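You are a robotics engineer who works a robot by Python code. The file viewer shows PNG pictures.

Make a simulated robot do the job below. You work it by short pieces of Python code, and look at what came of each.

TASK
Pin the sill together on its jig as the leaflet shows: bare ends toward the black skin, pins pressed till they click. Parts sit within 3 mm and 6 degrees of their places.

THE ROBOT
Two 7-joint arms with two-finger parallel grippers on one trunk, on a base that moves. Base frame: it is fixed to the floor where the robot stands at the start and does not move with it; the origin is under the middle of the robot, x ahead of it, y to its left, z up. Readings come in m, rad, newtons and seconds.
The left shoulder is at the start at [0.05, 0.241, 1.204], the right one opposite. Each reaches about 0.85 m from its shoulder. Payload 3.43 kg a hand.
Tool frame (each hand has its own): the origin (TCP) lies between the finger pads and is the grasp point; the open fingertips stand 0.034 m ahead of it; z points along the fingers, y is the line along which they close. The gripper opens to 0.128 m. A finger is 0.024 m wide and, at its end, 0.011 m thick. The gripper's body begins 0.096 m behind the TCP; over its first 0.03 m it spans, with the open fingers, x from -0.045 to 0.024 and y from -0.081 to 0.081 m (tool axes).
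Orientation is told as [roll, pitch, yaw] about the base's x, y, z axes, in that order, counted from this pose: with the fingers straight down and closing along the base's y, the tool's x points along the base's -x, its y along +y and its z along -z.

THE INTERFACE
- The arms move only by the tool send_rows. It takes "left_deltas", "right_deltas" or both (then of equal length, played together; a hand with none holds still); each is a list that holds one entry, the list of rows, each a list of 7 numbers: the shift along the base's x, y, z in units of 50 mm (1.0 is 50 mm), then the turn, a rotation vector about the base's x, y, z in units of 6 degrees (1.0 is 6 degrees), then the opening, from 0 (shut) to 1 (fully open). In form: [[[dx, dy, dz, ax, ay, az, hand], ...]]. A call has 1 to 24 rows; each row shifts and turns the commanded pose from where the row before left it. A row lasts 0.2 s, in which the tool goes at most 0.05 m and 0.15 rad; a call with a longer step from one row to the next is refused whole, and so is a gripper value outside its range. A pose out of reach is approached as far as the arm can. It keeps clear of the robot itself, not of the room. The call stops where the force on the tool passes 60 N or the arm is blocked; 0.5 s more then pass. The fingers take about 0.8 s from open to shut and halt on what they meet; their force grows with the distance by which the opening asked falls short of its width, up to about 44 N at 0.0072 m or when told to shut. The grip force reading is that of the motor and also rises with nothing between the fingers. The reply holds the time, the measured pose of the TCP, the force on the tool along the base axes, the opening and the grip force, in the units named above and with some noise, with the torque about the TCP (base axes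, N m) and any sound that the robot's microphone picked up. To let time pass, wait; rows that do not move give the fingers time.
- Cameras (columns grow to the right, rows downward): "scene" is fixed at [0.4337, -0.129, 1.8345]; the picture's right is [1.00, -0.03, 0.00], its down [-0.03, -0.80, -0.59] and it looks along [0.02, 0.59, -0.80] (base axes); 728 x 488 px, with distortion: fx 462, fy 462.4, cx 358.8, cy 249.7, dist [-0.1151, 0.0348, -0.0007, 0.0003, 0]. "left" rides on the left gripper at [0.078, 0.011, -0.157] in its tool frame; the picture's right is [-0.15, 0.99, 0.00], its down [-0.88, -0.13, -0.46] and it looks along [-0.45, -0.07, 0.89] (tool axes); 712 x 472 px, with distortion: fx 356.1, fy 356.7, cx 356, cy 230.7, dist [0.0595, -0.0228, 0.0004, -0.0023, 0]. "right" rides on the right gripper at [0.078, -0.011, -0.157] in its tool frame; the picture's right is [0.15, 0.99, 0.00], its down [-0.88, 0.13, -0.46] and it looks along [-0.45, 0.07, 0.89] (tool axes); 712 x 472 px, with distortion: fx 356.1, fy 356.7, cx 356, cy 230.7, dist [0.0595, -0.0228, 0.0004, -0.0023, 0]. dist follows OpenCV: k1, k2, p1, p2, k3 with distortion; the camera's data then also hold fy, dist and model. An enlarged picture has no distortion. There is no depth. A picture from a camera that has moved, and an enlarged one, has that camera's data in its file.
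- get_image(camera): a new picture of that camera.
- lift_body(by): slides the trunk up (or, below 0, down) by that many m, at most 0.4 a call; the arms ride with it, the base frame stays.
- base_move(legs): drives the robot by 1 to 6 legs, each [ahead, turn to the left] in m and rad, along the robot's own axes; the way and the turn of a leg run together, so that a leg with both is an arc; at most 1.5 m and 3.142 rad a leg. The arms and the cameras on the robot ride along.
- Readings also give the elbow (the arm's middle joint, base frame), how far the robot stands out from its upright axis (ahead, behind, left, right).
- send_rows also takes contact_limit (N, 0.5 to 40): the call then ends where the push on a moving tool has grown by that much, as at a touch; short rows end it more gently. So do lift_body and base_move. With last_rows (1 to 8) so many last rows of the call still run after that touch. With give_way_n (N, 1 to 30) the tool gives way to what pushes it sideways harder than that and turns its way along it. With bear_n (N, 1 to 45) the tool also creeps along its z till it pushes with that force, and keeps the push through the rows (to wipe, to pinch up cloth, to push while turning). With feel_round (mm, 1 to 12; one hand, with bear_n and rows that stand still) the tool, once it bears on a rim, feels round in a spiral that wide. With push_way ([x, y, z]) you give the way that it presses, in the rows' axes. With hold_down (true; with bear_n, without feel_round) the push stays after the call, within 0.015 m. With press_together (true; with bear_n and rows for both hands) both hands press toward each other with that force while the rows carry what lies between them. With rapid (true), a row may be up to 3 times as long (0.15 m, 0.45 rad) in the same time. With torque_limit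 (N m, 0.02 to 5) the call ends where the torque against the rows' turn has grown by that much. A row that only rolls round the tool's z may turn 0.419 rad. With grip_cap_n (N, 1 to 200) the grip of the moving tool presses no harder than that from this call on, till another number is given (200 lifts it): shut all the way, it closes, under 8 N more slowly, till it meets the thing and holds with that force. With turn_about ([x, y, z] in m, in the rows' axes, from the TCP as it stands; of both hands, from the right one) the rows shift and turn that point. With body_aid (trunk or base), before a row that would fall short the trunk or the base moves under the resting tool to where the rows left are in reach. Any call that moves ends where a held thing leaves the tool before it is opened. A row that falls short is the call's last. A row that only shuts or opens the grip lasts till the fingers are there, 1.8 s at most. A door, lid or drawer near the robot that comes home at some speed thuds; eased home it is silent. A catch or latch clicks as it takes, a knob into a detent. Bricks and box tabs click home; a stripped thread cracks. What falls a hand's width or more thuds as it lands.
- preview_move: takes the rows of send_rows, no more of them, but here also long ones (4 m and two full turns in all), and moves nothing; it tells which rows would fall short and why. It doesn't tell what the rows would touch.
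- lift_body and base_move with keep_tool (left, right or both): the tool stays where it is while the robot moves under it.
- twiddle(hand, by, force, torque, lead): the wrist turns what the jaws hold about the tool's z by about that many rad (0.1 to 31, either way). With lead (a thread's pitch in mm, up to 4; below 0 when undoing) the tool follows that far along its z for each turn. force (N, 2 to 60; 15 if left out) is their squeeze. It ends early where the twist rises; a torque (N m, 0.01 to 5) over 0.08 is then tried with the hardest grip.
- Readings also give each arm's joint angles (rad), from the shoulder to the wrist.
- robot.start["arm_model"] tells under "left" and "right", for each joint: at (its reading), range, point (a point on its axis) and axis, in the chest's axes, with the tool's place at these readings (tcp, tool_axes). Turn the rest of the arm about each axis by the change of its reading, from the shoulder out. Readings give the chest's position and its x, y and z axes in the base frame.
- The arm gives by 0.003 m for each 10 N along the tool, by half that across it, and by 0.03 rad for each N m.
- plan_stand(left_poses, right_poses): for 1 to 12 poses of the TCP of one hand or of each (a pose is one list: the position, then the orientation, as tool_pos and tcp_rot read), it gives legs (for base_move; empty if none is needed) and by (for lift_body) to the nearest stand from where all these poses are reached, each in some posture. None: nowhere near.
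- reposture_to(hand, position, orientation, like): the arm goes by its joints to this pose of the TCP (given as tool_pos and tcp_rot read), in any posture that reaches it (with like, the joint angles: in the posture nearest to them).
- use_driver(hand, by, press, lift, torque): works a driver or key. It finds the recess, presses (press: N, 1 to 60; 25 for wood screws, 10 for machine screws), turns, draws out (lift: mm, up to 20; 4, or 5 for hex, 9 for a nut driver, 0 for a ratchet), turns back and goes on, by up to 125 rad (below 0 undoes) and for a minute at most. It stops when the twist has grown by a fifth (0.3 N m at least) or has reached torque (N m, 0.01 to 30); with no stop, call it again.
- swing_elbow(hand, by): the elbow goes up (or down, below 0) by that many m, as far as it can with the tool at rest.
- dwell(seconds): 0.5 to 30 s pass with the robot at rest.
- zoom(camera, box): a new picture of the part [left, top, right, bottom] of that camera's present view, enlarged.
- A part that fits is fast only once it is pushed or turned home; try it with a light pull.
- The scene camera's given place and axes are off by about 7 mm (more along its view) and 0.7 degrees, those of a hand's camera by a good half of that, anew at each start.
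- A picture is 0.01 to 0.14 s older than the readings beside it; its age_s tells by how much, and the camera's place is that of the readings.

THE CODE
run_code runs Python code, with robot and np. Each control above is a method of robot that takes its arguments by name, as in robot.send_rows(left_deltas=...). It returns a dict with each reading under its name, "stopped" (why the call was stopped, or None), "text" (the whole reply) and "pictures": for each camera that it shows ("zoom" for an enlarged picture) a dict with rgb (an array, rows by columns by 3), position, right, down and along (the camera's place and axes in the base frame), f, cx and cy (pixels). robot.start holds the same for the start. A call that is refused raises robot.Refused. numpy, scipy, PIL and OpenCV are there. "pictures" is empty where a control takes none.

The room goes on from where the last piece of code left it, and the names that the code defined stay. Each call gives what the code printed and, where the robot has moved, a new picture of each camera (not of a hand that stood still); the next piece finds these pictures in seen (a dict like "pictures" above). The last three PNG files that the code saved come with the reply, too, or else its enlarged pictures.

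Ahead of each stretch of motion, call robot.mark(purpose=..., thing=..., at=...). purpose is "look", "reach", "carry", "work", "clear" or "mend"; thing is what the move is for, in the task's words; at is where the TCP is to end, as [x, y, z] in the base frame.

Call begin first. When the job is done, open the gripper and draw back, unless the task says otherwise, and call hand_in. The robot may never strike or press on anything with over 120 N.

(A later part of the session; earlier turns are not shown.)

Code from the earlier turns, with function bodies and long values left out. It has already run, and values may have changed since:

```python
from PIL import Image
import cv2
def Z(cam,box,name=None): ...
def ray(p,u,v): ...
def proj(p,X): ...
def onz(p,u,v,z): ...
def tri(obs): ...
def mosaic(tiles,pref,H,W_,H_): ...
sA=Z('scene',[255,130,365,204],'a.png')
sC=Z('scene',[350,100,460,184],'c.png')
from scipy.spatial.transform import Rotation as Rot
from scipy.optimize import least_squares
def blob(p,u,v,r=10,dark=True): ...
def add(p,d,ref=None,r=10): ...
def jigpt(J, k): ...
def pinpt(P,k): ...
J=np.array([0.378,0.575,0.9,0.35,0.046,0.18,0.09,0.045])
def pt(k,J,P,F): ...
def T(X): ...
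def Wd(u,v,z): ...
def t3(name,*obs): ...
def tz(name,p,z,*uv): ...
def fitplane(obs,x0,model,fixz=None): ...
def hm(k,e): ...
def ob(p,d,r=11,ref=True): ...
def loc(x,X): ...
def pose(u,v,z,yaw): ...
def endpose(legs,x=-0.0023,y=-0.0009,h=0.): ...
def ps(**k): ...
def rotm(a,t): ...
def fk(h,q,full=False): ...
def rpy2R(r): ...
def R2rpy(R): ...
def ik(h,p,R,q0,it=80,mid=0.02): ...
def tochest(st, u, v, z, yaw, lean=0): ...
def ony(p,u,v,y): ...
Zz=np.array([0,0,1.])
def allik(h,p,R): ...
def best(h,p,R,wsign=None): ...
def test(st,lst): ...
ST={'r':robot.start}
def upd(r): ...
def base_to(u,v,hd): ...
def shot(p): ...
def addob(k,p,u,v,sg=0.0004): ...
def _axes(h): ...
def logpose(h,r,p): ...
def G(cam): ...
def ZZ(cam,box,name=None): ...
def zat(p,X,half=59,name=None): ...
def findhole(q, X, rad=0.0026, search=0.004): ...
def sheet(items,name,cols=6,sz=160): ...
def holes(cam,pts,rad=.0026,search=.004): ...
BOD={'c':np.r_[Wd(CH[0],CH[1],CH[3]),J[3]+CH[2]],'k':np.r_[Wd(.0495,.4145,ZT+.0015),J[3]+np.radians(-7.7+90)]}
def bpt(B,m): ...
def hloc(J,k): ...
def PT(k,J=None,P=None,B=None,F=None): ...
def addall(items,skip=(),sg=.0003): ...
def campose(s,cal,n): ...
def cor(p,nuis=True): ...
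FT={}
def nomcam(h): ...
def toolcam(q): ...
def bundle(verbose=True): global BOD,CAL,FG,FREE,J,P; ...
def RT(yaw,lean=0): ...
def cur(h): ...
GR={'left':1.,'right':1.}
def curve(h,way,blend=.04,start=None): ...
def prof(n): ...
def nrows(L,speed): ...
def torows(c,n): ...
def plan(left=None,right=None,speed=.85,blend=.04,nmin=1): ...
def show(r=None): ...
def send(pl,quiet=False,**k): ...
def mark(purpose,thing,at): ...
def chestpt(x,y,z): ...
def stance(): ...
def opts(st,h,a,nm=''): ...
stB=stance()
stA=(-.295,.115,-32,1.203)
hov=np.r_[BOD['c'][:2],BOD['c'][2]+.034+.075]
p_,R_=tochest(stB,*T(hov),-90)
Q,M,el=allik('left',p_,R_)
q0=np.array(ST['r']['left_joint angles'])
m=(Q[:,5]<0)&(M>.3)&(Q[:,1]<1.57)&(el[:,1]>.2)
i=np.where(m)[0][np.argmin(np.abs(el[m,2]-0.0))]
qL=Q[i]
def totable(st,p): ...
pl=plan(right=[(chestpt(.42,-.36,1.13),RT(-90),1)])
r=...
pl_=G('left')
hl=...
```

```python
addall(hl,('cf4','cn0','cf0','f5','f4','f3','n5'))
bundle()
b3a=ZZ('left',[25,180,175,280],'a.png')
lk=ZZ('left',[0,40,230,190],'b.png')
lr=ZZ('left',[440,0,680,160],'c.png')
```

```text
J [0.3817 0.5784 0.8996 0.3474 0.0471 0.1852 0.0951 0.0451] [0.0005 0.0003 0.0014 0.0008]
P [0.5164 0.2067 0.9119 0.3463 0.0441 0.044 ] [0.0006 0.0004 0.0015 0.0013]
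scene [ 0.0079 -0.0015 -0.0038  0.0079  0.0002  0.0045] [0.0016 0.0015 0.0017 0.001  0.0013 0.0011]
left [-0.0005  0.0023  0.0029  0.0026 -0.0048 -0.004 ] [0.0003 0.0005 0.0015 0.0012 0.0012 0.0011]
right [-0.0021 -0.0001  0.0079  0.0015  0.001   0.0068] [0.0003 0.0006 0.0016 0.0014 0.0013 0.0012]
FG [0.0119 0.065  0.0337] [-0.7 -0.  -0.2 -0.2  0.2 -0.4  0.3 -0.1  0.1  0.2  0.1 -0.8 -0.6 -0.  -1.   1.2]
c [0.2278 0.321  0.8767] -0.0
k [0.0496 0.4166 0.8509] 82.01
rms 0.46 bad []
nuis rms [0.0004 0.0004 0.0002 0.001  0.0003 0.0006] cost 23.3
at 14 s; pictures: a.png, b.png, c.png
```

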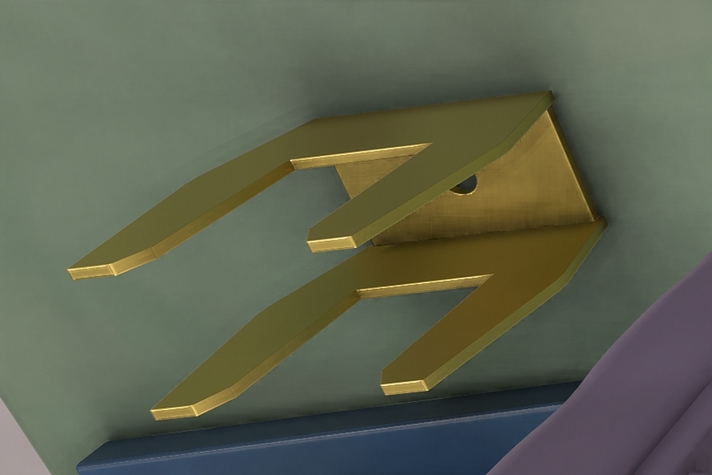

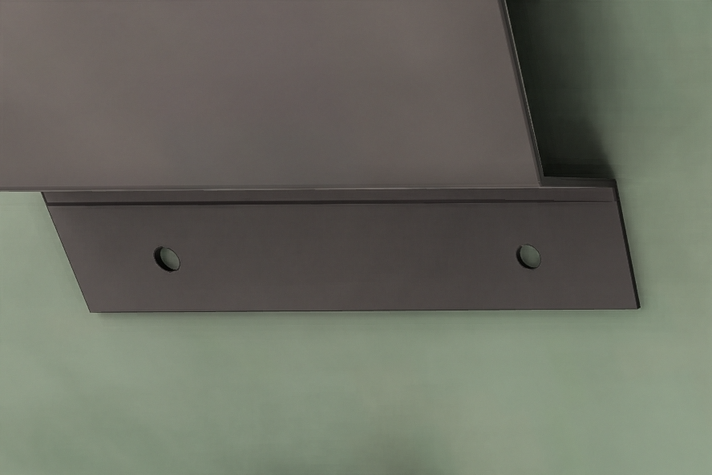

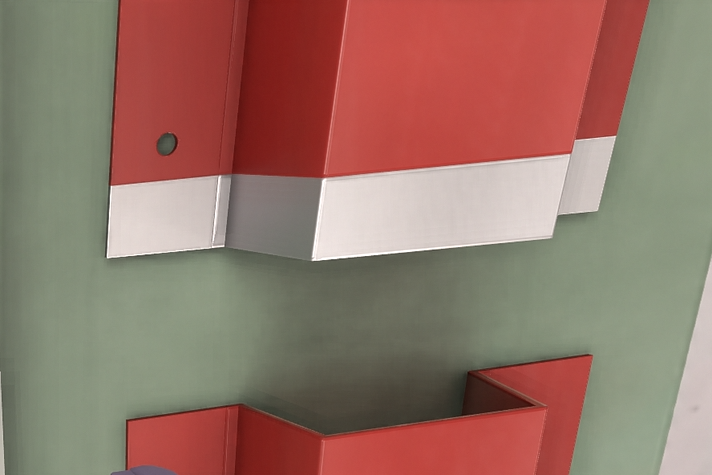

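```python
addob('kn3',lk,167,259,.0008);addob('kn2',lk,529,257,.0008)
BOD['ra']=np.r_[Wd(.383,.42,.8515),J[3]+np.radians(-3)];BOD['rb']=np.r_[Wd(.385,.243,.8515),J[3]]
for k,(u,v) in dict(ran3=(191,148),ran2=(245,242),raf2=(396,207),rbn3=(319,339),rbn2=(389,444),rbf2=(545,398)).items(): addob(k,sC,u,v,.0004)
addob('ran2',lr,166.5,144,.0008)
bundle();ZT=BOD['k'][2]-.0015
tips=[t3('tip',(b3a,*a),(sA,*b)) for a,b in[((93,271),(229,267)),((331,245),(312,245)),((175,412),(245,306)),((405,387),(328,284))]]
for a,b in[((294,163),(262,321)),((428,148),(306,311)),((359,292),(269,361)),((491,279),(323,348))]: t3('notch',(b3a,*a),(sA,*b))
tz('base',b3a,ZT,(552,91),(605,220),(315,118));tz('hole',b3a,ZT+.002,(463,181),(477,181),(463,194))
tz('hole',FT['left'][0],ZT+.002,(425,240),(440,241),(411,239))
t3('red top',(lr,313,261),(sC,300,210));t3('red top',(lr,552,239),(sC,384,191));t3('redB top',(lr,321,436),(sC,340,250));t3('redB top',(lr,547,406),(sC,424,229))
t3('red fl',(lr,107,257),(sC,238,274));t3('redB fl',(lr,127,420),(sC,279,318));t3('redB fl',(lr,592,355),(sC,470,264))
t3('blk top',(lk,541,186),(sA,430,129));t3('blk fl',(lk,638,308),(sA,449,236));t3('blk fl',(lk,90,312),(sA,163,284))
q=ZZ('left',[250,70,460,210],'a.png')
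c=BOD['c'];Rt=cur('left')[1]
print(proj(cor(q),[bpt(c,[s*.06,0,0]) for s in(-1,1)]))
def intool(q,X):
    a=cor(q);b=toolcam(q);Ra=np.array([a['right'],a['down'],a['along']]).T;Rb=np.array([b['right'],b['down'],b['along']]).T
    return (np.array(X)-a['position'])@Ra@Rb.T+b['position']
def toolpose(q):
    a=cor(q);b=toolcam(q);Ra=np.array([a['right'],a['down'],a['along']]).T;Rb=np.array([b['right'],b['down'],b['along']]).T
    R=Ra@Rb.T;return a['position']-R@b['position'],R
p,R=toolpose(q);print(T(p),np.degrees(R2rpy(rotm(Zz,-J[3])@R)),intool(q,c[:3]))
```

```text
J [0.3818 0.5784 0.8996 0.3473 0.0471 0.1852 0.0951 0.0451] [0.0005 0.0003 0.0014 0.0008]
P [0.5164 0.2067 0.9119 0.3462 0.0441 0.044 ] [0.0006 0.0004 0.0015 0.0013]
scene [ 0.0083 -0.0015 -0.0037  0.0079 -0.0002  0.0048] [0.0015 0.0015 0.0017 0.001  0.0012 0.001 ]
left [-0.0006  0.0023  0.0029  0.0025 -0.0046 -0.0039] [0.0003 0.0005 0.0015 0.0012 0.0012 0.0011]
right [-0.0021 -0.0001  0.0079  0.0016  0.001   0.0068] [0.0003 0.0006 0.0016 0.0014 0.0013 0.0012]
FG [0.0119 0.065  0.0337] [-0.7 -0.  -0.2 -0.2  0.2 -0.4  0.3 -0.1  0.1  0.2  0.1 -0.8 -0.6 -0.  -1.   1.2]
c [0.2278 0.3209 0.8766] -0.0
k [0.0495 0.4166 0.8511] 81.99
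ra [0.384  0.4213 0.8516] -3.08
rb [0.3863 0.2429 0.8518] -0.06
rms 0.45 bad []
nuis rms [0.0004 0.0004 0.0002 0.0011 0.0003 0.0006] cost 24.0
tip [-0.0057  0.3049  0.9084] [array([0.4, 0.1]), array([-0.1, -0.1])]
tip [0.0332 0.304  0.9087] [array([-0.2, -0. ]), array([0., 0.])]
tip [-0.0064  0.2786  0.9081] [array([1.5, 0.2]), array([-0.4, -0.2])]
tip [0.0323 0.2778 0.908 ] [array([-0.6, -0.1]), array([0.2, 0.1])]
notch [0.0041 0.3049 0.8722] [array([10.5,  2. ]), array([-2.9, -1.6])]
notch [0.0258 0.3041 0.8705] [array([2.8, 0.6]), array([-0.8, -0.4])]
notch [0.0006 0.2791 0.8706] [array([0.4, 0.1]), array([-0.1, -0.1])]
notch [0.0257 0.278  0.8706] [array([2.5, 0.4]), array([-0.8, -0.3])]
base [[0.0368, 0.3047, 0.8496], [0.036, 0.2781, 0.8496], [-0.0089, 0.3059, 0.8496]]
hole [[0.0142, 0.2905, 0.8516], [0.0168, 0.2901, 0.8516], [0.013, 0.2879, 0.8516]]
hole [[0.0134, 0.2915, 0.8516], [0.0149, 0.2947, 0.8516], [0.012, 0.2886, 0.8516]]
red top [0.3552 0.3528 0.8879] [array([ 0.1, -0. ]), array([-0.,  0.])]
red top [0.4062 0.3499 0.8879] [array([-0.8,  0.1]), array([ 0.2, -0.2])]
redB top [0.3607 0.3128 0.8884] [array([1.9, 0.1]), array([-0.6,  0.4])]
redB top [0.4125 0.3121 0.8875] [array([ 0.5, -0. ]), array([-0.1,  0.1])]
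red fl [0.3201 0.3552 0.8514] [array([-1.6, -0.1]), array([ 0.6, -0.2])]
redB fl [0.3261 0.3126 0.8511] [array([0.1, 0. ]), array([-0.1,  0. ])]
redB fl [0.446  0.3124 0.8517] [array([-0.4,  0. ]), array([ 0.1, -0.1])]
blk top [0.1148 0.3813 0.8881] [array([1.1, 0.4]), array([-0.4, -0.2])]
blk fl [0.1099 0.3475 0.8502] [array([0.7, 0.2]), array([-0.3, -0.1])]
blk fl [-0.0273  0.3667  0.8514] [array([1.9, 0.5]), array([-0.7, -0.5])]
[[106.8544 339.112 ]
 [638.3888 262.9643]]
[0.2274 0.3214 0.9872] [ -0.002   -0.236  -90.0057] [0.     0.0005 0.1105]
at 14 s; pictures: a.png
```

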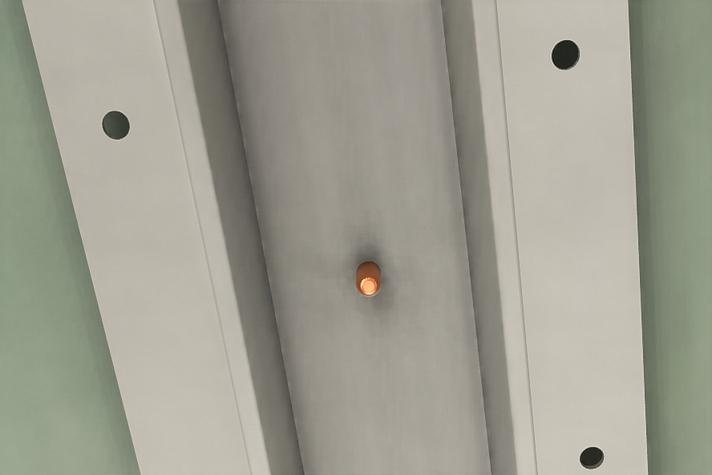

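```python
c=BOD['c'];g=np.r_[c[:2],c[2]-.006+.034]
def est(h):
    # best guess of the present tool pose: reading and camera-based pose together
    return cur(h)
mark('reach','the grey channel of the sill',g)
pl=plan(left=[(g,RT(-90),1)],right=[(chestpt(.42,-.36,1.13),RT(-90),1)])
r=send(pl)
pl_=G('left');logpose('left',r,pl_);logpose('right',r,G('right'))
hl=holes('left',{k:PT(k) for k in['cn3','cf3','cn2','cf2','cn1','cf1']},search=.004)
sheet(hl,'a.png',7)
hr=holes('right',{k:PT(k) for k in['p00','p10']},search=.004)
Image.fromarray(np.hstack([ZZ('left',b)['rgb'] for b in [[180,175,298,253],[440,145,558,223]]])).save('b.png')
```

```text
left T [0.2273 0.3201 0.9047] rpy [  0.06   0.23 -90.15] F [1.0, -0.3, -0.8] M [-0.01, 0.0, -0.02] open 0.1279 0.1 q [ 1.53  0.69 -1.72  1.17  1.61 -1.4  -0.87]
right T [-0.0656 -0.2965  1.1289] rpy [ -0.06   0.06 -89.69] F [-0.6, -0.1, -0.3] M [0.0, -0.03, 0.0] open 0.1279 0.0 q [ 2.11  1.14 -1.74  1.75 -1.29  1.85 -1.16]
t: 17.6 | left joints allow a turn about the tool's z of: [2.094, -3.84] | right joints allow a turn about the tool's z of: [4.189, -1.745]
at 18 s; pictures: scene, right, left, a.png, b.png
```

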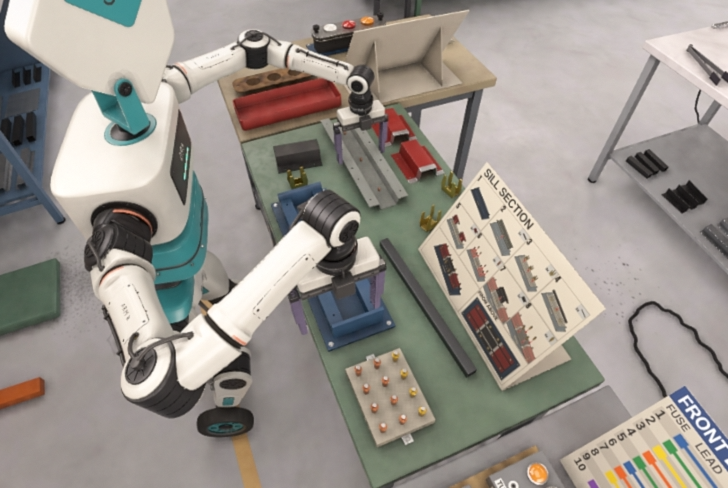

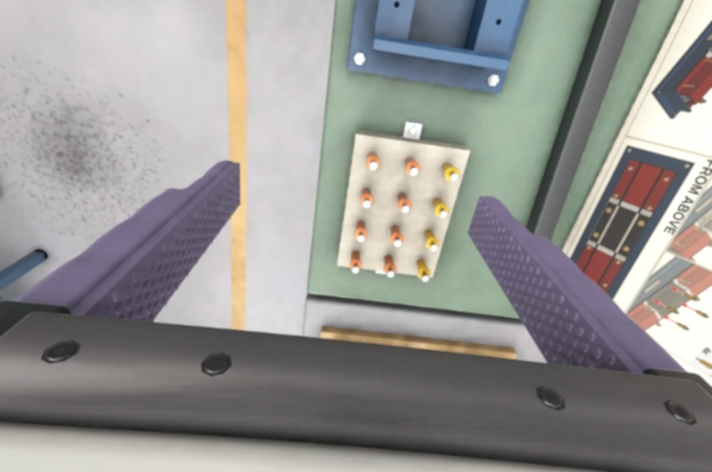

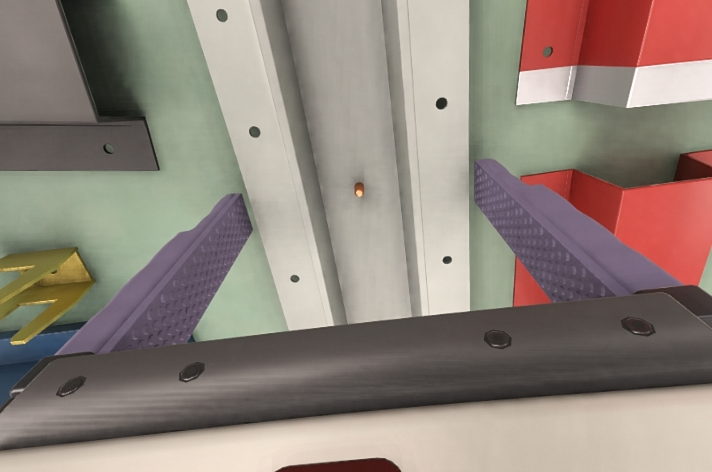

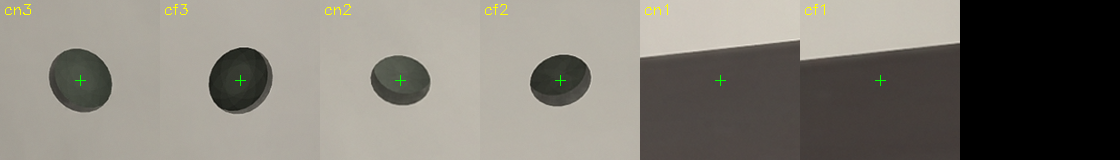

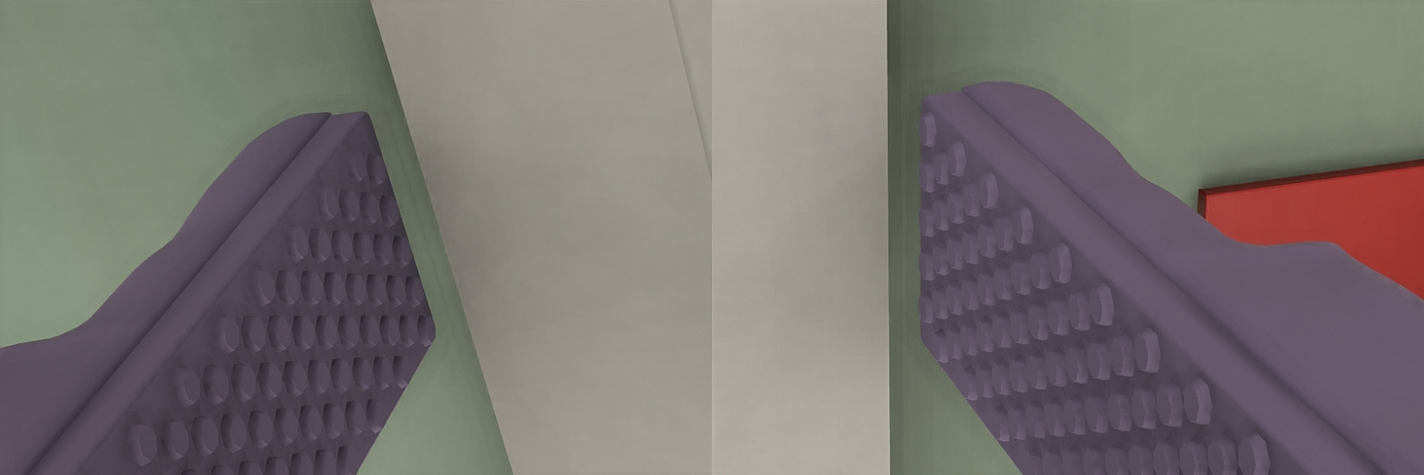

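```python
addall(hl,('cn1','cf1'))
def heads(cam,pts,rad=.0038,search=.005):
    p=G(cam);out=[]
    for k,X in pts.items():
        q=zat(p,X)
        if q is None: continue
        c=cor(q);u,v=proj(c,X)[0];s=q['f']/np.linalg.norm(X-c['position'])
        g=q['rgb'][...,2].astype(np.float32)
        dog=cv2.GaussianBlur(g,(0,0),rad*s*.55)-cv2.GaussianBlur(g,(0,0),rad*s*1.2)
        yy,xx=np.mgrid[:g.shape[0],:g.shape[1]]
        i=np.argmax(np.where(np.hypot(xx-u,yy-v)<search*s,dog,-1e9));v0,u0=np.unravel_index(i,g.shape)
        out.append((k,q,float(u0),float(v0),.012*s))
    return out
PK=['p%d%d'%(a,b) for a in range(3) for b in range(4)]
hr=holes('right',{k:PT(k) for k in['n0','f0']})+heads('right',{k:PT(k) for k in PK})
sheet(hr,'a.png',7)
rP=ZZ('right',[330,135,480,295],'b.png')
hk=holes('left',{k:PT(k) for k in['kn2','ran2']});sheet(hk,'c.png')
```

```text
at 18 s; pictures: a.png, b.png, c.png
```

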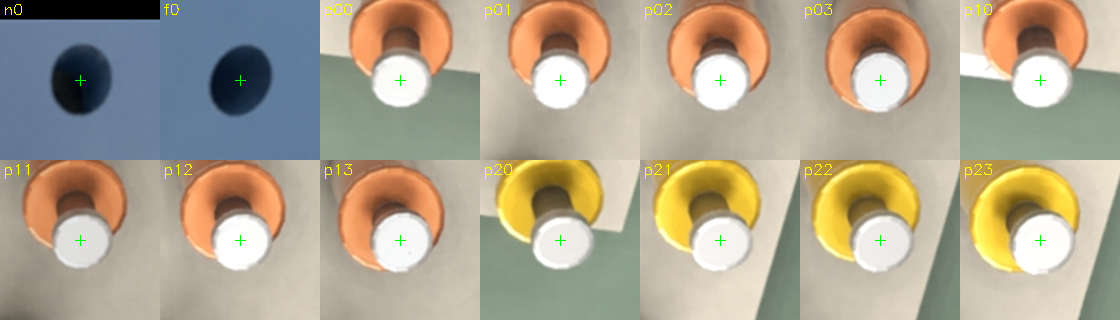

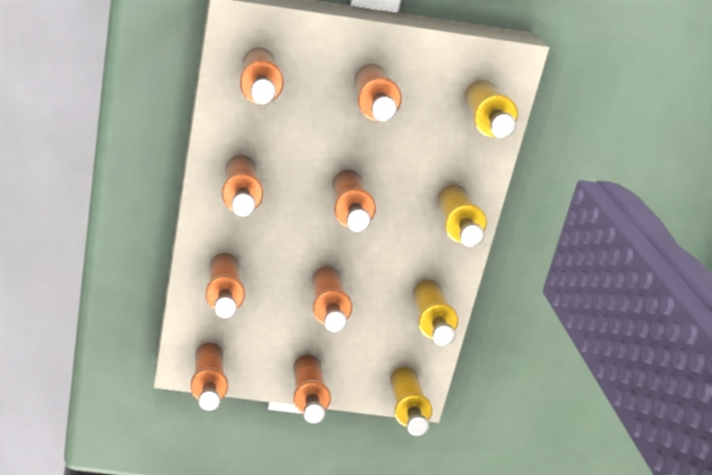

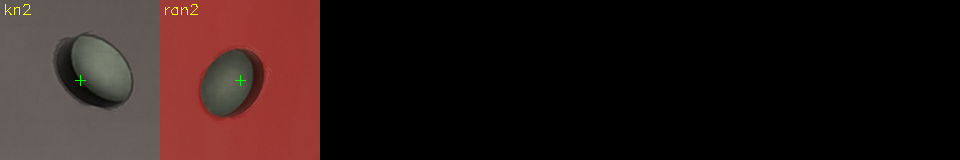

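```python
addall(hr[:2]);addall(hr[2:],sg=.0006);bundle()
def grip(h,g,n=1,**k):
    return send({h+'_deltas':[[[0,0,0,0,0,0,float(g)]]*n]},**k)
grip('left',.84)
assert ST['r']['left_opening']>.112
p,R=cur('left')
mark('carry','the grey channel of the sill',Wd(0,0,.934))
r=send(plan(left=[(p+[0,0,.06],None,None)],speed=.35))
```

```text
J [0.3817 0.5784 0.8999 0.3476 0.047  0.1852 0.0951 0.0451] [0.0003 0.0003 0.0013 0.0007]
P [0.5163 0.2067 0.9122 0.3475 0.044  0.044 ] [0.0004 0.0004 0.0013 0.0011]
scene [ 0.0084 -0.0012 -0.0036  0.0083 -0.0003  0.0047] [0.0014 0.0014 0.0015 0.001  0.0012 0.001 ]
left [-0.0005  0.0024  0.0027  0.0025 -0.0045 -0.0041] [0.0003 0.0005 0.0013 0.001  0.001  0.001 ]
right [-0.0023  0.0001  0.0076  0.0016  0.0013  0.0062] [0.0003 0.0005 0.0013 0.0013 0.0012 0.001 ]
FG [0.0119 0.0651 0.0338] [-0.7 -0.1 -0.3 -0.2  0.3 -0.2  0.3  0.1  0.2  0.2  0.2 -0.9 -0.6 -0.  -1.   1.1]
c [0.2278 0.3209 0.8769] -0.01
k [0.0495 0.4166 0.8515] 81.98
ra [0.384  0.4212 0.8519] -3.1
rb [0.3863 0.243  0.852 ] -0.07
rms 0.53 bad []
nuis rms [0.0003 0.0004 0.0002 0.0009 0.0003 0.0006] cost 30.6
left T [0.2276 0.3201 0.9047] rpy [  0.06   0.23 -90.16] F [1.5, 0.5, -1.3] M [-0.02, 0.15, -0.03] open 0.1194 43.5 q [ 1.53  0.69 -1.72  1.17  1.61 -1.4  -0.87]
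right T [-0.0656 -0.2963  1.1289] rpy [ -0.06   0.06 -89.7 ] F [0.4, 0.3, 0.5] M [0.0, -0.02, 0.0] open 0.1279 0.0 q [ 2.11  1.14 -1.74  1.75 -1.29  1.85 -1.16]
t: 18.1 | left joints allow a turn about the tool's z of: [2.094, -3.84]
left T [0.2282 0.3199 0.9648] rpy [  0.     0.23 -90.16] F [0.0, -0.4, -8.8] M [0.04, -0.02, -0.02] open 0.1194 43.9 q [ 1.64  0.7  -1.7   1.2   1.65 -1.51 -0.87]
right T [-0.0646 -0.2973  1.1305] rpy [ -0.11   0.06 -89.7 ] F [0.5, -0.1, 0.6] M [-0.01, 0.03, 0.02] open 0.1279 0.0 q [ 2.12  1.13 -1.75  1.74 -1.28  1.85 -1.17]
t: 19.8 | left joints allow a turn about the tool's z of: [2.094, -3.84]
at 20 s; pictures: scene, left
```

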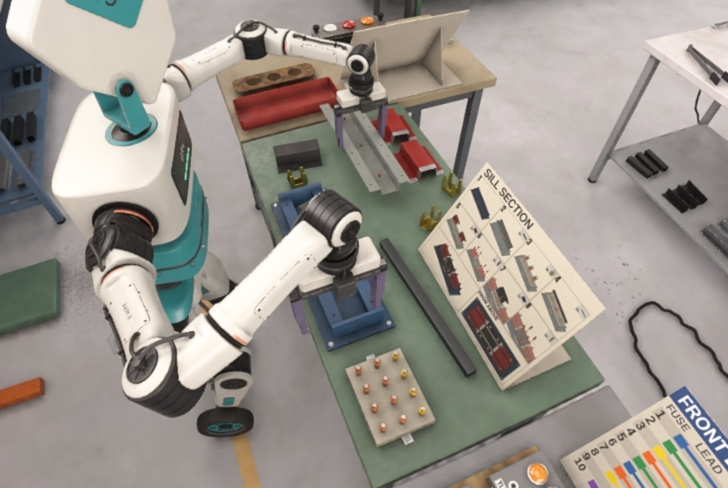

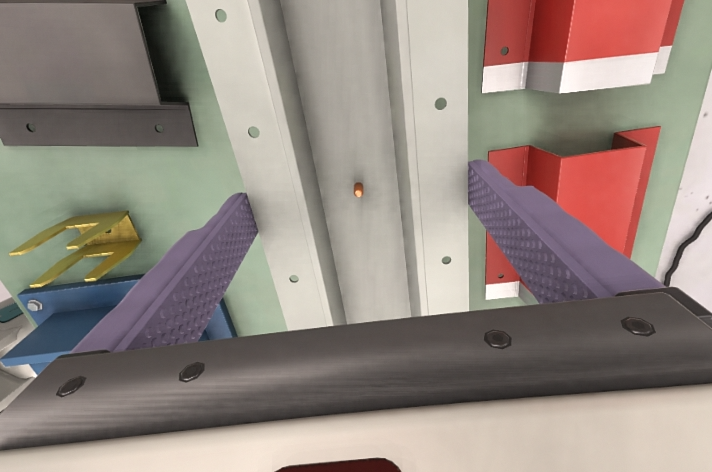

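```python
def circfit(q,c,X,Rn,rad,search=.002,rr=(.0022,.0034)):
    """find a round hole in the plane through X with axes Rn: rectify, then best circle by colour edge"""
    n=200;hw=.008;s=2*hw/n
    gy,gx=(np.mgrid[:n,:n]-(n-1)/2)*s
    W=X+gx[...,None]*Rn[:,0]+gy[...,None]*Rn[:,1]
    uv=proj(c,W.reshape(-1,3)).reshape(n,n,2).astype(np.float32)
    im=cv2.remap(q['rgb'],uv[...,0],uv[...,1],cv2.INTER_CUBIC,borderMode=cv2.BORDER_REPLICATE).astype(np.float32)
    g=cv2.GaussianBlur(im,(0,0),1.5);Gx=cv2.Sobel(g,cv2.CV_32F,1,0);Gy=cv2.Sobel(g,cv2.CV_32F,0,1)
    th=np.linspace(0,2*np.pi,48,endpoint=False);ct,st=np.cos(th),np.sin(th)
    def score(cx,cy,r):
        mx=(cx[:,None]+r*ct).astype(np.float32);my=(cy[:,None]+r*st).astype(np.float32)
        a=cv2.remap(Gx,mx,my,cv2.INTER_LINEAR)*ct[None,:,None]+cv2.remap(Gy,mx,my,cv2.INTER_LINEAR)*st[None,:,None]
        return np.sqrt(np.linalg.norm(a,axis=2)).mean(1)
    k=search/s;c0=(n-1)/2;best=(-1,)
    a,b=np.meshgrid(np.arange(-k,k+.1,1.5),np.arange(-k,k+.1,1.5));a=a.ravel()+c0;b=b.ravel()+c0
    for r in np.arange(rr[0],rr[1],.00012)/s:
        sc=score(a,b,r);i=sc.argmax()
        if sc[i]>best[0]: best=(sc[i],a[i],b[i],r)
    a,b=np.meshgrid(np.arange(-2,2.1,.25),np.arange(-2,2.1,.25));a=a.ravel()+best[1];b=b.ravel()+best[2]
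    for r in best[3]+np.arange(-1.5,1.6,.5):
        sc=score(a,b,r);i=sc.argmax()
        if sc[i]>best[0]: best=(sc[i],a[i],b[i],r)
    Xf=X+(best[1]-c0)*s*Rn[:,0]+(best[2]-c0)*s*Rn[:,1]
    vis=im.clip(0,255).astype(np.uint8).copy()
    for t in th[::3]: cv2.circle(vis,(int(round(best[1]+best[3]*np.cos(t))),int(round(best[2]+best[3]*np.sin(t)))),1,(0,255,0),-1)
    return proj(c,Xf)[0],best[3]*s,best[0],vis,Xf
def tile(vs,name,cols=6):
    vs=list(vs)
    while len(vs)%cols and len(vs)>cols: vs.append(np.zeros_like(vs[0]))
    Image.fromarray(np.vstack([np.hstack(vs[i:i+cols]) for i in range(0,len(vs),cols)])).save(name)
def zat2(p,c,X,half=59):
    u,v=proj(c,X)[0];h,w=p['rgb'].shape[:2]
    if not(4<u<w-4 and 4<v<h-4): return None
    hv=half*h/w;u=np.clip(u,half,w-half);v=np.clip(v,hv,h-hv)
    return ZZ(p['cam'],[u-half,v-hv,u+half,v+hv])
def held(h,t0,R0,keys,name='a.png',search=.003,rr=(.0022,.0034),model=None):
    """pose of a held sheet part in the tool frame from its holes"""
    p=G(h);obs=[];vs=[]
    for k in keys:
        m=np.array((model or (lambda k:hloc(J,k)))(k));X=t0+R0@m;q=zat2(p,toolcam(p),X)
        if q is None: continue
        uv,rad,sc,vis,_=circfit(q,toolcam(q),X,R0,0,search,rr);cv2.putText(vis,f'{k} {rad*2000:.1f} {sc:.1f}',(3,14),0,.5,(255,255,0),1);vs.append(vis);obs.append((m,toolcam(q),uv))
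    def res(x):
        R=Rot.from_rotvec(x[3:]).as_matrix()@R0
        return np.r_[np.concatenate([(proj(c,t0+x[:3]+R@m)[0]-uv)/c['f']/.0004 for m,c,uv in obs]),x/[.005,.005,.003,.02,.05,.02]]
    s=least_squares(res,np.zeros(6),x_scale=.001);t=t0+s.x[:3];R=Rot.from_rotvec(s.x[3:]).as_matrix()@R0
    tile(vs,name);print('in tool',t,'turn deg',np.degrees(s.x[3:]).round(2),'res',s.fun[:-6].round(1))
    return t,R
Rrel=RT(-90).T@rotm(Zz,J[3])
tC,RC=held('left',np.array([0,0,.028]),Rrel,['n2','f2','n3','f3','n4'])
def toolfor(t,Rrel,X,yawdeg=0):
    Ro=rotm(Zz,J[3]+np.radians(yawdeg));Rt=Ro@Rrel.T;return np.array(X)-Rt@t,Rt
hp,hR=toolfor(tC,RC,Wd(0,0,.9465));print(T(hp),np.degrees(R2rpy(rotm(Zz,-J[3])@hR)))
p,R=cur('left')
pl=plan(left=[(p+[0,0,.028],None,None),(hp+[0,0,.018],hR,None),(hp,None,None)],speed=.6,blend=.03);print(len(pl['left_deltas'][0]),robot.preview_move(**pl)['text'])
```

```text
in tool [-0.0005 -0.      0.0283] turn deg [ 0.06 -0.25 -0.06] res [ 0.1  0.  -0.3  0.  -0.2 -0.1  0.3 -0.2  0.1  0.2]
[-0.      0.0004  0.9748] [  0.0581   0.2481 -90.0628]
17 every row is in reach
at 20 s; pictures: scene, a.png
```

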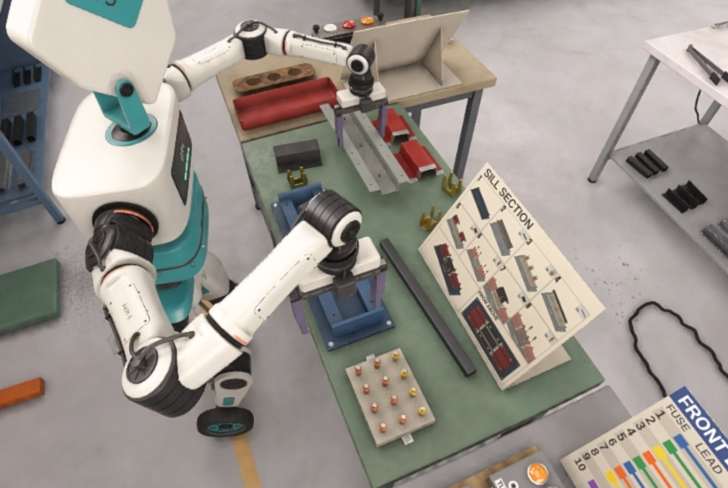

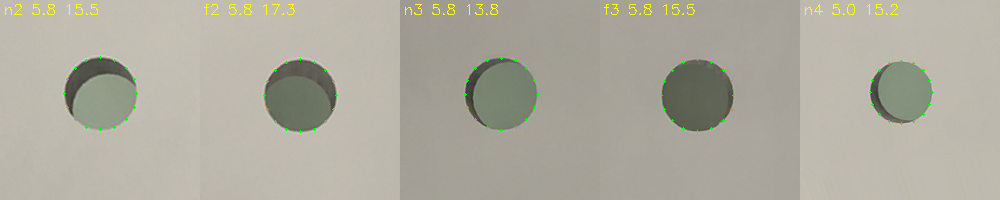

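```python
r=send(pl);logpose('left',r,G('left'))
tC,RC=held('left',tC,RC,['n2','f2','n3','f3','n4'])
def where(h,t,R):
    out=[]
    for nm,(p,Rt) in(('read',cur(h)),('cam',toolpose(G(h)))):
        print(nm,T(p+Rt@t),np.degrees(Rot.from_matrix(rotm(Zz,-J[3])@Rt@R).as_euler('xyz')).round(2))
where('left',tC,RC)
sa=ZZ('scene',[255,160,365,234],'b.png');sb=ZZ('scene',[300,270,410,344],'c.png')
```

```text
left T [0.0003 0.0009 0.975 ] rpy [ -0.11   0.11 -89.93] F [0.3, -0.3, -9.9] M [0.0, 0.01, -0.02] open 0.1194 44.4 q [ 1.67  0.05 -1.66  1.49  1.68 -1.5   0.08]
right T [-0.0649 -0.2976  1.1304] rpy [ -0.06   0.06 -89.7 ] F [-1.0, -0.2, 0.0] M [-0.01, 0.0, -0.04] open 0.1279 0.0 q [ 2.12  1.13 -1.75  1.74 -1.28  1.85 -1.17]
t: 23.7 | left joints allow a turn about the tool's z of: [2.967, -2.967]
in tool [-0.0005 -0.      0.0281] turn deg [-0.01 -0.   -0.03] res [-0.1  0.  -0.3  0.1  0.2  0.   0.2 -0.3 -0.1  0.1]
read [0.0002 0.0004 0.9469] [-0.14  0.16  0.16]
cam [-0.0003  0.0005  0.9478] [-0.1   0.2   0.28]
at 24 s; pictures: scene, left, a.png, b.png, c.png
```

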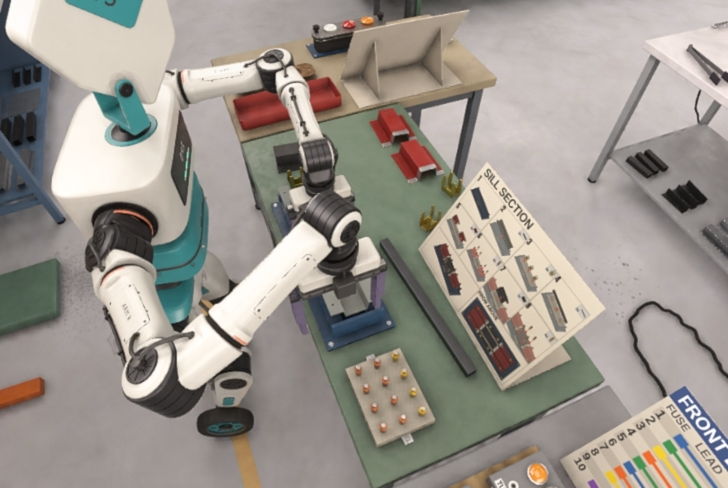

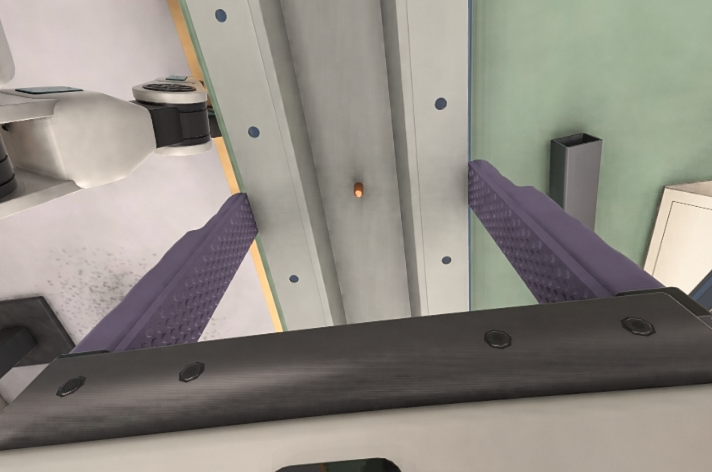

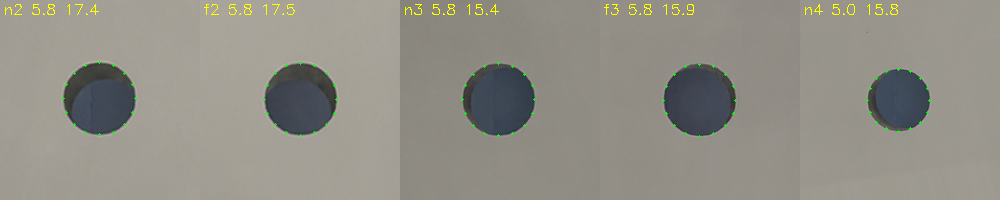

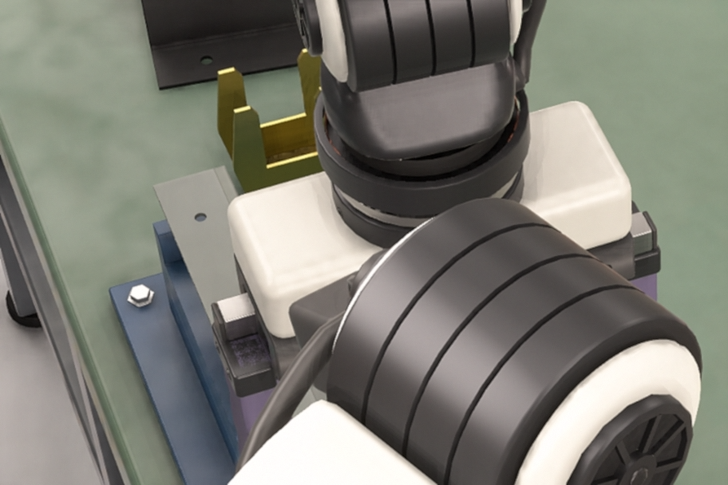

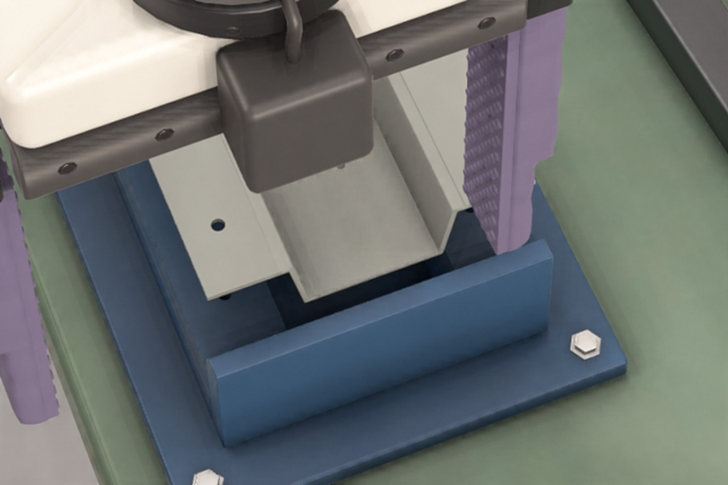

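```python
for z in(.946,.947,.948):
    tz('n0',sb,z,blob(sb,217,225));tz('n5',sa,z,blob(sa,200,217))
ltube=ZZ('left',[515,120,633,200],'a.png')
ZZ('right',[330,0,560,110],'b.png');
```

```text
n0 [[-0.0467, -0.1839, 0.946]]
n5 [[-0.048, 0.1863, 0.946]]
n0 [[-0.0468, -0.1845, 0.947]]
n5 [[-0.0481, 0.1853, 0.947]]
n0 [[-0.047, -0.1851, 0.948]]
n5 [[-0.0483, 0.1844, 0.948]]
at 24 s; pictures: a.png, b.png
```

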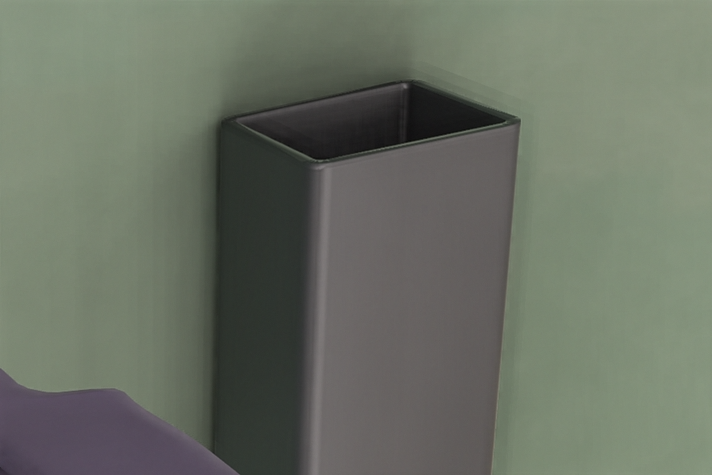

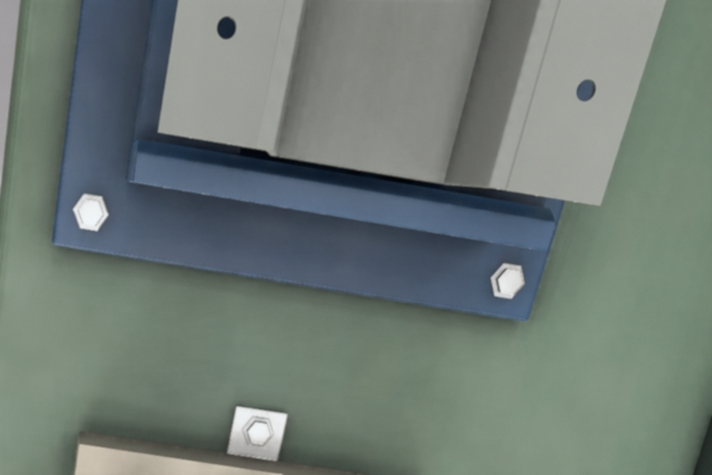

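```python
def rel(h,du,dv,dz,dyaw=0,g=None):
    p,R=cur(h);return (p+Wd(du,dv,dz)-Wd(0,0,0),rotm(Zz,np.radians(dyaw))@R,g)
def lin(h,segs):
    """segs: (du,dv,dz,rotvec deg in table axes or yaw,n rows,opening)"""
    rows=[];Rj=rotm(Zz,J[3]);g0=GR[h]
    for du,dv,dz,rv,n,g in segs:
        rv=np.array([0,0,rv] if np.isscalar(rv) else rv,float);g=g0 if g is None else g
        for i in range(n): rows.append([float(x) for x in np.r_[Rj@[du,dv,dz]/.05/n,Rj@rv/6/n,g0+(g-g0)*(i+1)/n]])
        g0=g
    return {h+'_deltas':[rows]}
r=send(lin('left',[(.0003,-.0004,-.008,[.1,-.15,-.2],2,None),(0,0,-.028,0,6,None),(0,0,-.008,0,4,None)]),contact_limit=6)
tC,RC=held('left',tC,RC,['n2','f2','n3','f3','n4']);where('left',tC,RC)
```

```text
STOPPED: stopped in row 12 (left hand): the force on the tool changed by as much as was asked; the commanded pose now lies on the row's line, as far along as the tool got
left T [0.0009 0.0012 0.9331] rpy [  0.06   0.29 -89.99] F [0.0, 1.7, -8.6] M [0.01, -0.05, -0.02] open 0.1194 44.5 q [ 1.6   0.04 -1.72  1.48  1.62 -1.44  0.08]
right T [-0.0652 -0.2976  1.1303] rpy [ -0.06   0.06 -89.7 ] F [0.3, -0.1, -0.8] M [-0.01, -0.02, -0.02] open 0.1279 0.1 q [ 2.12  1.14 -1.75  1.75 -1.28  1.85 -1.16]
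t: 26.8 | left joints allow a turn about the tool's z of: [2.967, -2.967] | stopped in row 12 (left hand): the force on the tool changed by as much as was asked; the commanded pose now lies on the row's line, as far along as the tool got
in tool [-0.0005 -0.      0.0281] turn deg [0.   0.05 0.  ] res [-0.   0.1 -0.3  0.1  0.2 -0.   0.2 -0.3 -0.1  0.1]
read [0.0009 0.0008 0.905 ] [ 0.08 -0.01  0.1 ]
cam [-0.001   0.0005  0.9047] [0.17 0.12 0.14]
at 27 s; pictures: scene, left, a.png
```

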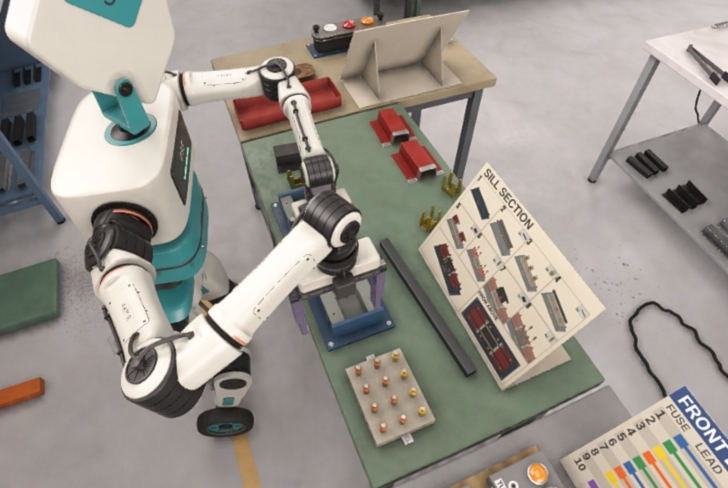

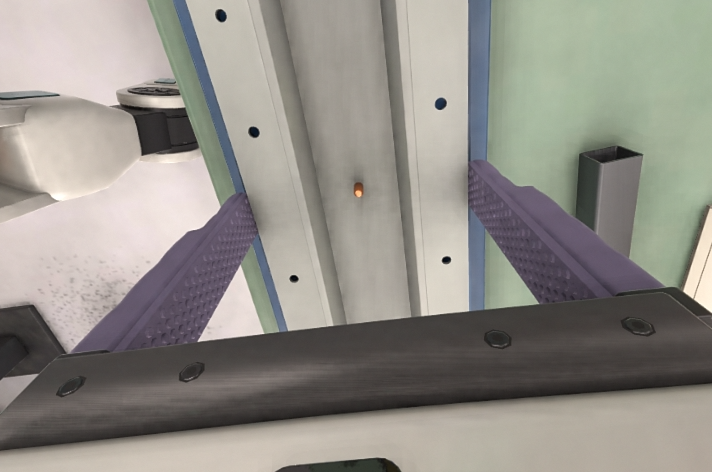

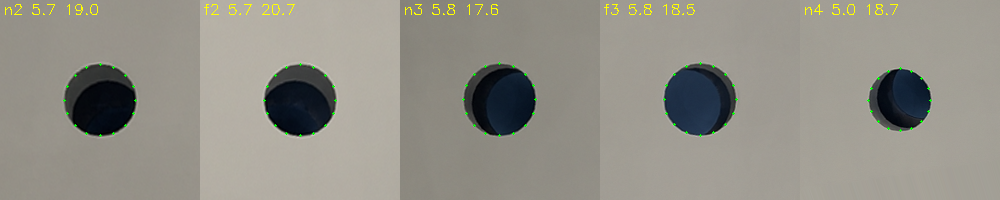

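```python
mark('clear','the grey channel of the sill',cur('left')[0]+[0,0,.03])
grip('left',1.,2,quiet=True)
b3=np.mean(tips,0);b3[2]=ZT+.004+.034;print(T(b3),ZT)
p,R=cur('left')
mark('reach','the first brass bracket',b3)
pl=plan(left=[(p+[0,0,.06],None,1),(b3+[0,0,.105],RT(-1.4),.37),(b3,None,.37)],blend=.035)
pv=robot.preview_move(**pl)['text'];print(pv)
if 'every row' in pv: r=send(pl);logpose('left',r,G('left'))
sa=ZZ('scene',[255,160,385,247],'b.png');sb=ZZ('scene',[300,270,410,344],'c.png')
```

```text
[0.0135 0.2913 0.8876] 0.8496278451051262
every row is in reach
left T [0.0133 0.2915 0.8883] rpy [-0.11 -0.06 -1.35] F [-0.5, 0.0, 0.2] M [-0.01, 0.01, 0.02] open 0.0471 0.0 q [ 1.58  0.99 -1.87  2.13  1.42 -1.32  1.36]
right T [-0.0657 -0.2961  1.13  ] rpy [ -0.06   0.06 -89.7 ] F [0.4, -0.5, 0.0] M [-0.04, -0.01, 0.02] open 0.1279 0.1 q [ 2.12  1.14 -1.75  1.75 -1.28  1.84 -1.16]
t: 31.7 | left joints allow a turn about the tool's z of: [4.363, -1.571]
at 32 s; pictures: scene, left, b.png, c.png
```

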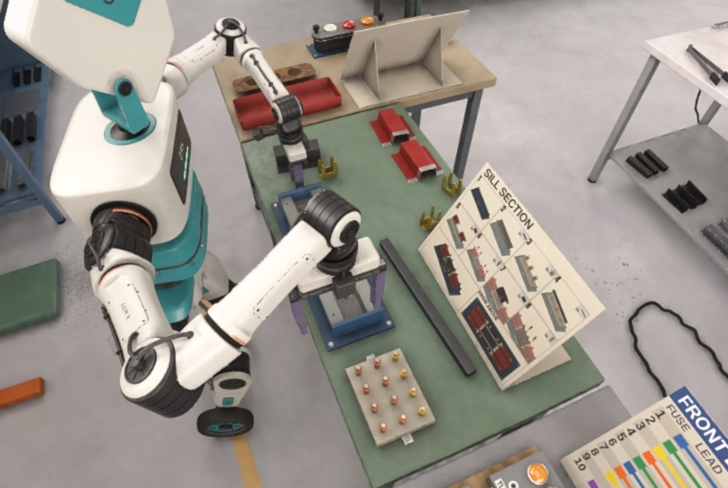

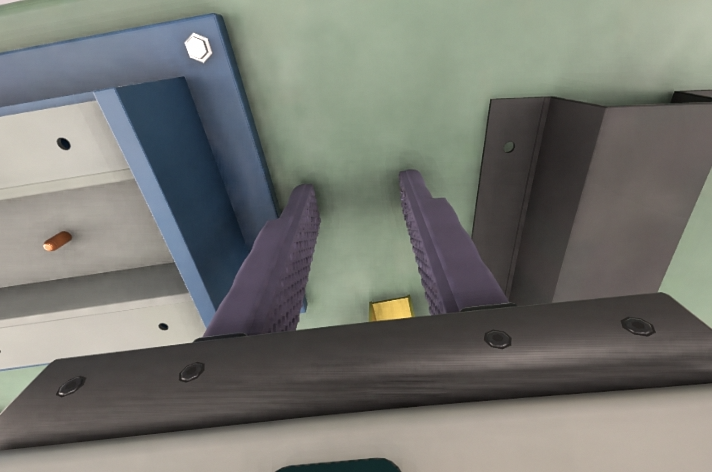

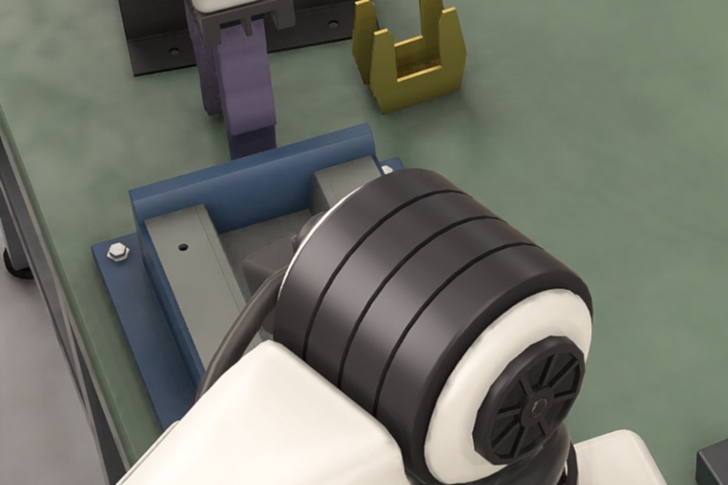

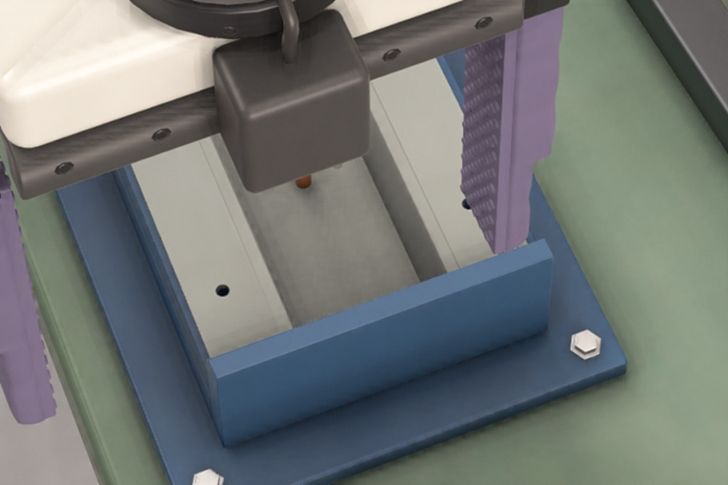

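```python
print(r['text'])
sN=ZZ('scene',[290,140,380,200],'a.png')
lN=ZZ('left',[335,265,453,343],'b.png')
sM=ZZ('scene',[340,95,490,245],'c.png')
def check(keys,cam='scene',name=None,search=.003):
    p=G(cam);vs=[];out={}
    for k in keys:
        X=PT(k);q=zat2(p,cor(p),X,55 if cam=='scene' else 59)
        if q is None: continue
        uv,rad,sc,vis,Xf=circfit(q,cor(q),X,rotm(Zz,J[3]),0,search);cv2.putText(vis,f'{k} {rad*2000:.1f} {sc:.1f}',(3,14),0,.5,(255,255,0),1);vs.append(vis)
        print(k,'off mm',((T(Xf)-T(X))[:2]*1000).round(1),round(rad*2000,1),round(sc,1));out[k]=(q,uv,Xf)
    if name: tile(vs,name)
    return out
check(['kn3','kn2','ran3','ran2','rbn3','rbn2']);check(['kn3'],'left');
```

```text
t: 31.7
left_tool_pos: [0.2949, 0.857, 0.8883]
left_tcp_rot: [-0.002, -0.001, 0.324]
left_ft_force: [-0.5, 0.0, 0.2]
left_wrist_torque: [-0.01, 0.01, 0.02]
left_opening: 0.0471
left_grasp_force: 0.0
left_joint angles: [1.578, 0.988, -1.868, 2.135, 1.415, -1.323, 1.361]
left_elbow: [0.1315, 1.0962, 1.2011]
right_tool_pos: [0.4208, 0.2776, 1.13]
right_tcp_rot: [-0.001, 0.001, -1.218]
right_ft_force: [0.4, -0.5, 0.0]
right_wrist_torque: [-0.04, -0.01, 0.02]
right_opening: 0.1279
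right_grasp_force: 0.1
right_joint angles: [2.121, 1.138, -1.751, 1.751, -1.285, 1.843, -1.164]
right_elbow: [0.1967, 0.0921, 1.2806]
left joints allow a turn about the tool's z of: [4.363, -1.571]
trunk travel left (down, up): [-0.376, 0.025]
robot x, y, heading: [-0.0405, 0.5847, 0.129]
stands out: [0.503, 0.28, 0.554, 0.579]
chest position: [-0.0428, 0.5804, 1.2062]
chest axes: [[0.9919, 0.1268, 0.0], [-0.1268, 0.9919, 0.0], [0.0, 0.0, 1.0]]
kn3 off mm [ 0.1 -0.6] 4.3 5.2
kn2 off mm [-0.1 -0.5] 4.2 6.0
ran3 off mm [0.2 0.2] 4.6 7.1
ran2 off mm [-0.1  0. ] 4.6 7.0
rbn3 off mm [-0.2 -0.1] 4.6 7.5
rbn2 off mm [-0.3 -0.3] 4.8 7.0
kn3 off mm [ 0.6 -0.8] 6.2 8.2
at 32 s; pictures: a.png, b.png, c.png
```

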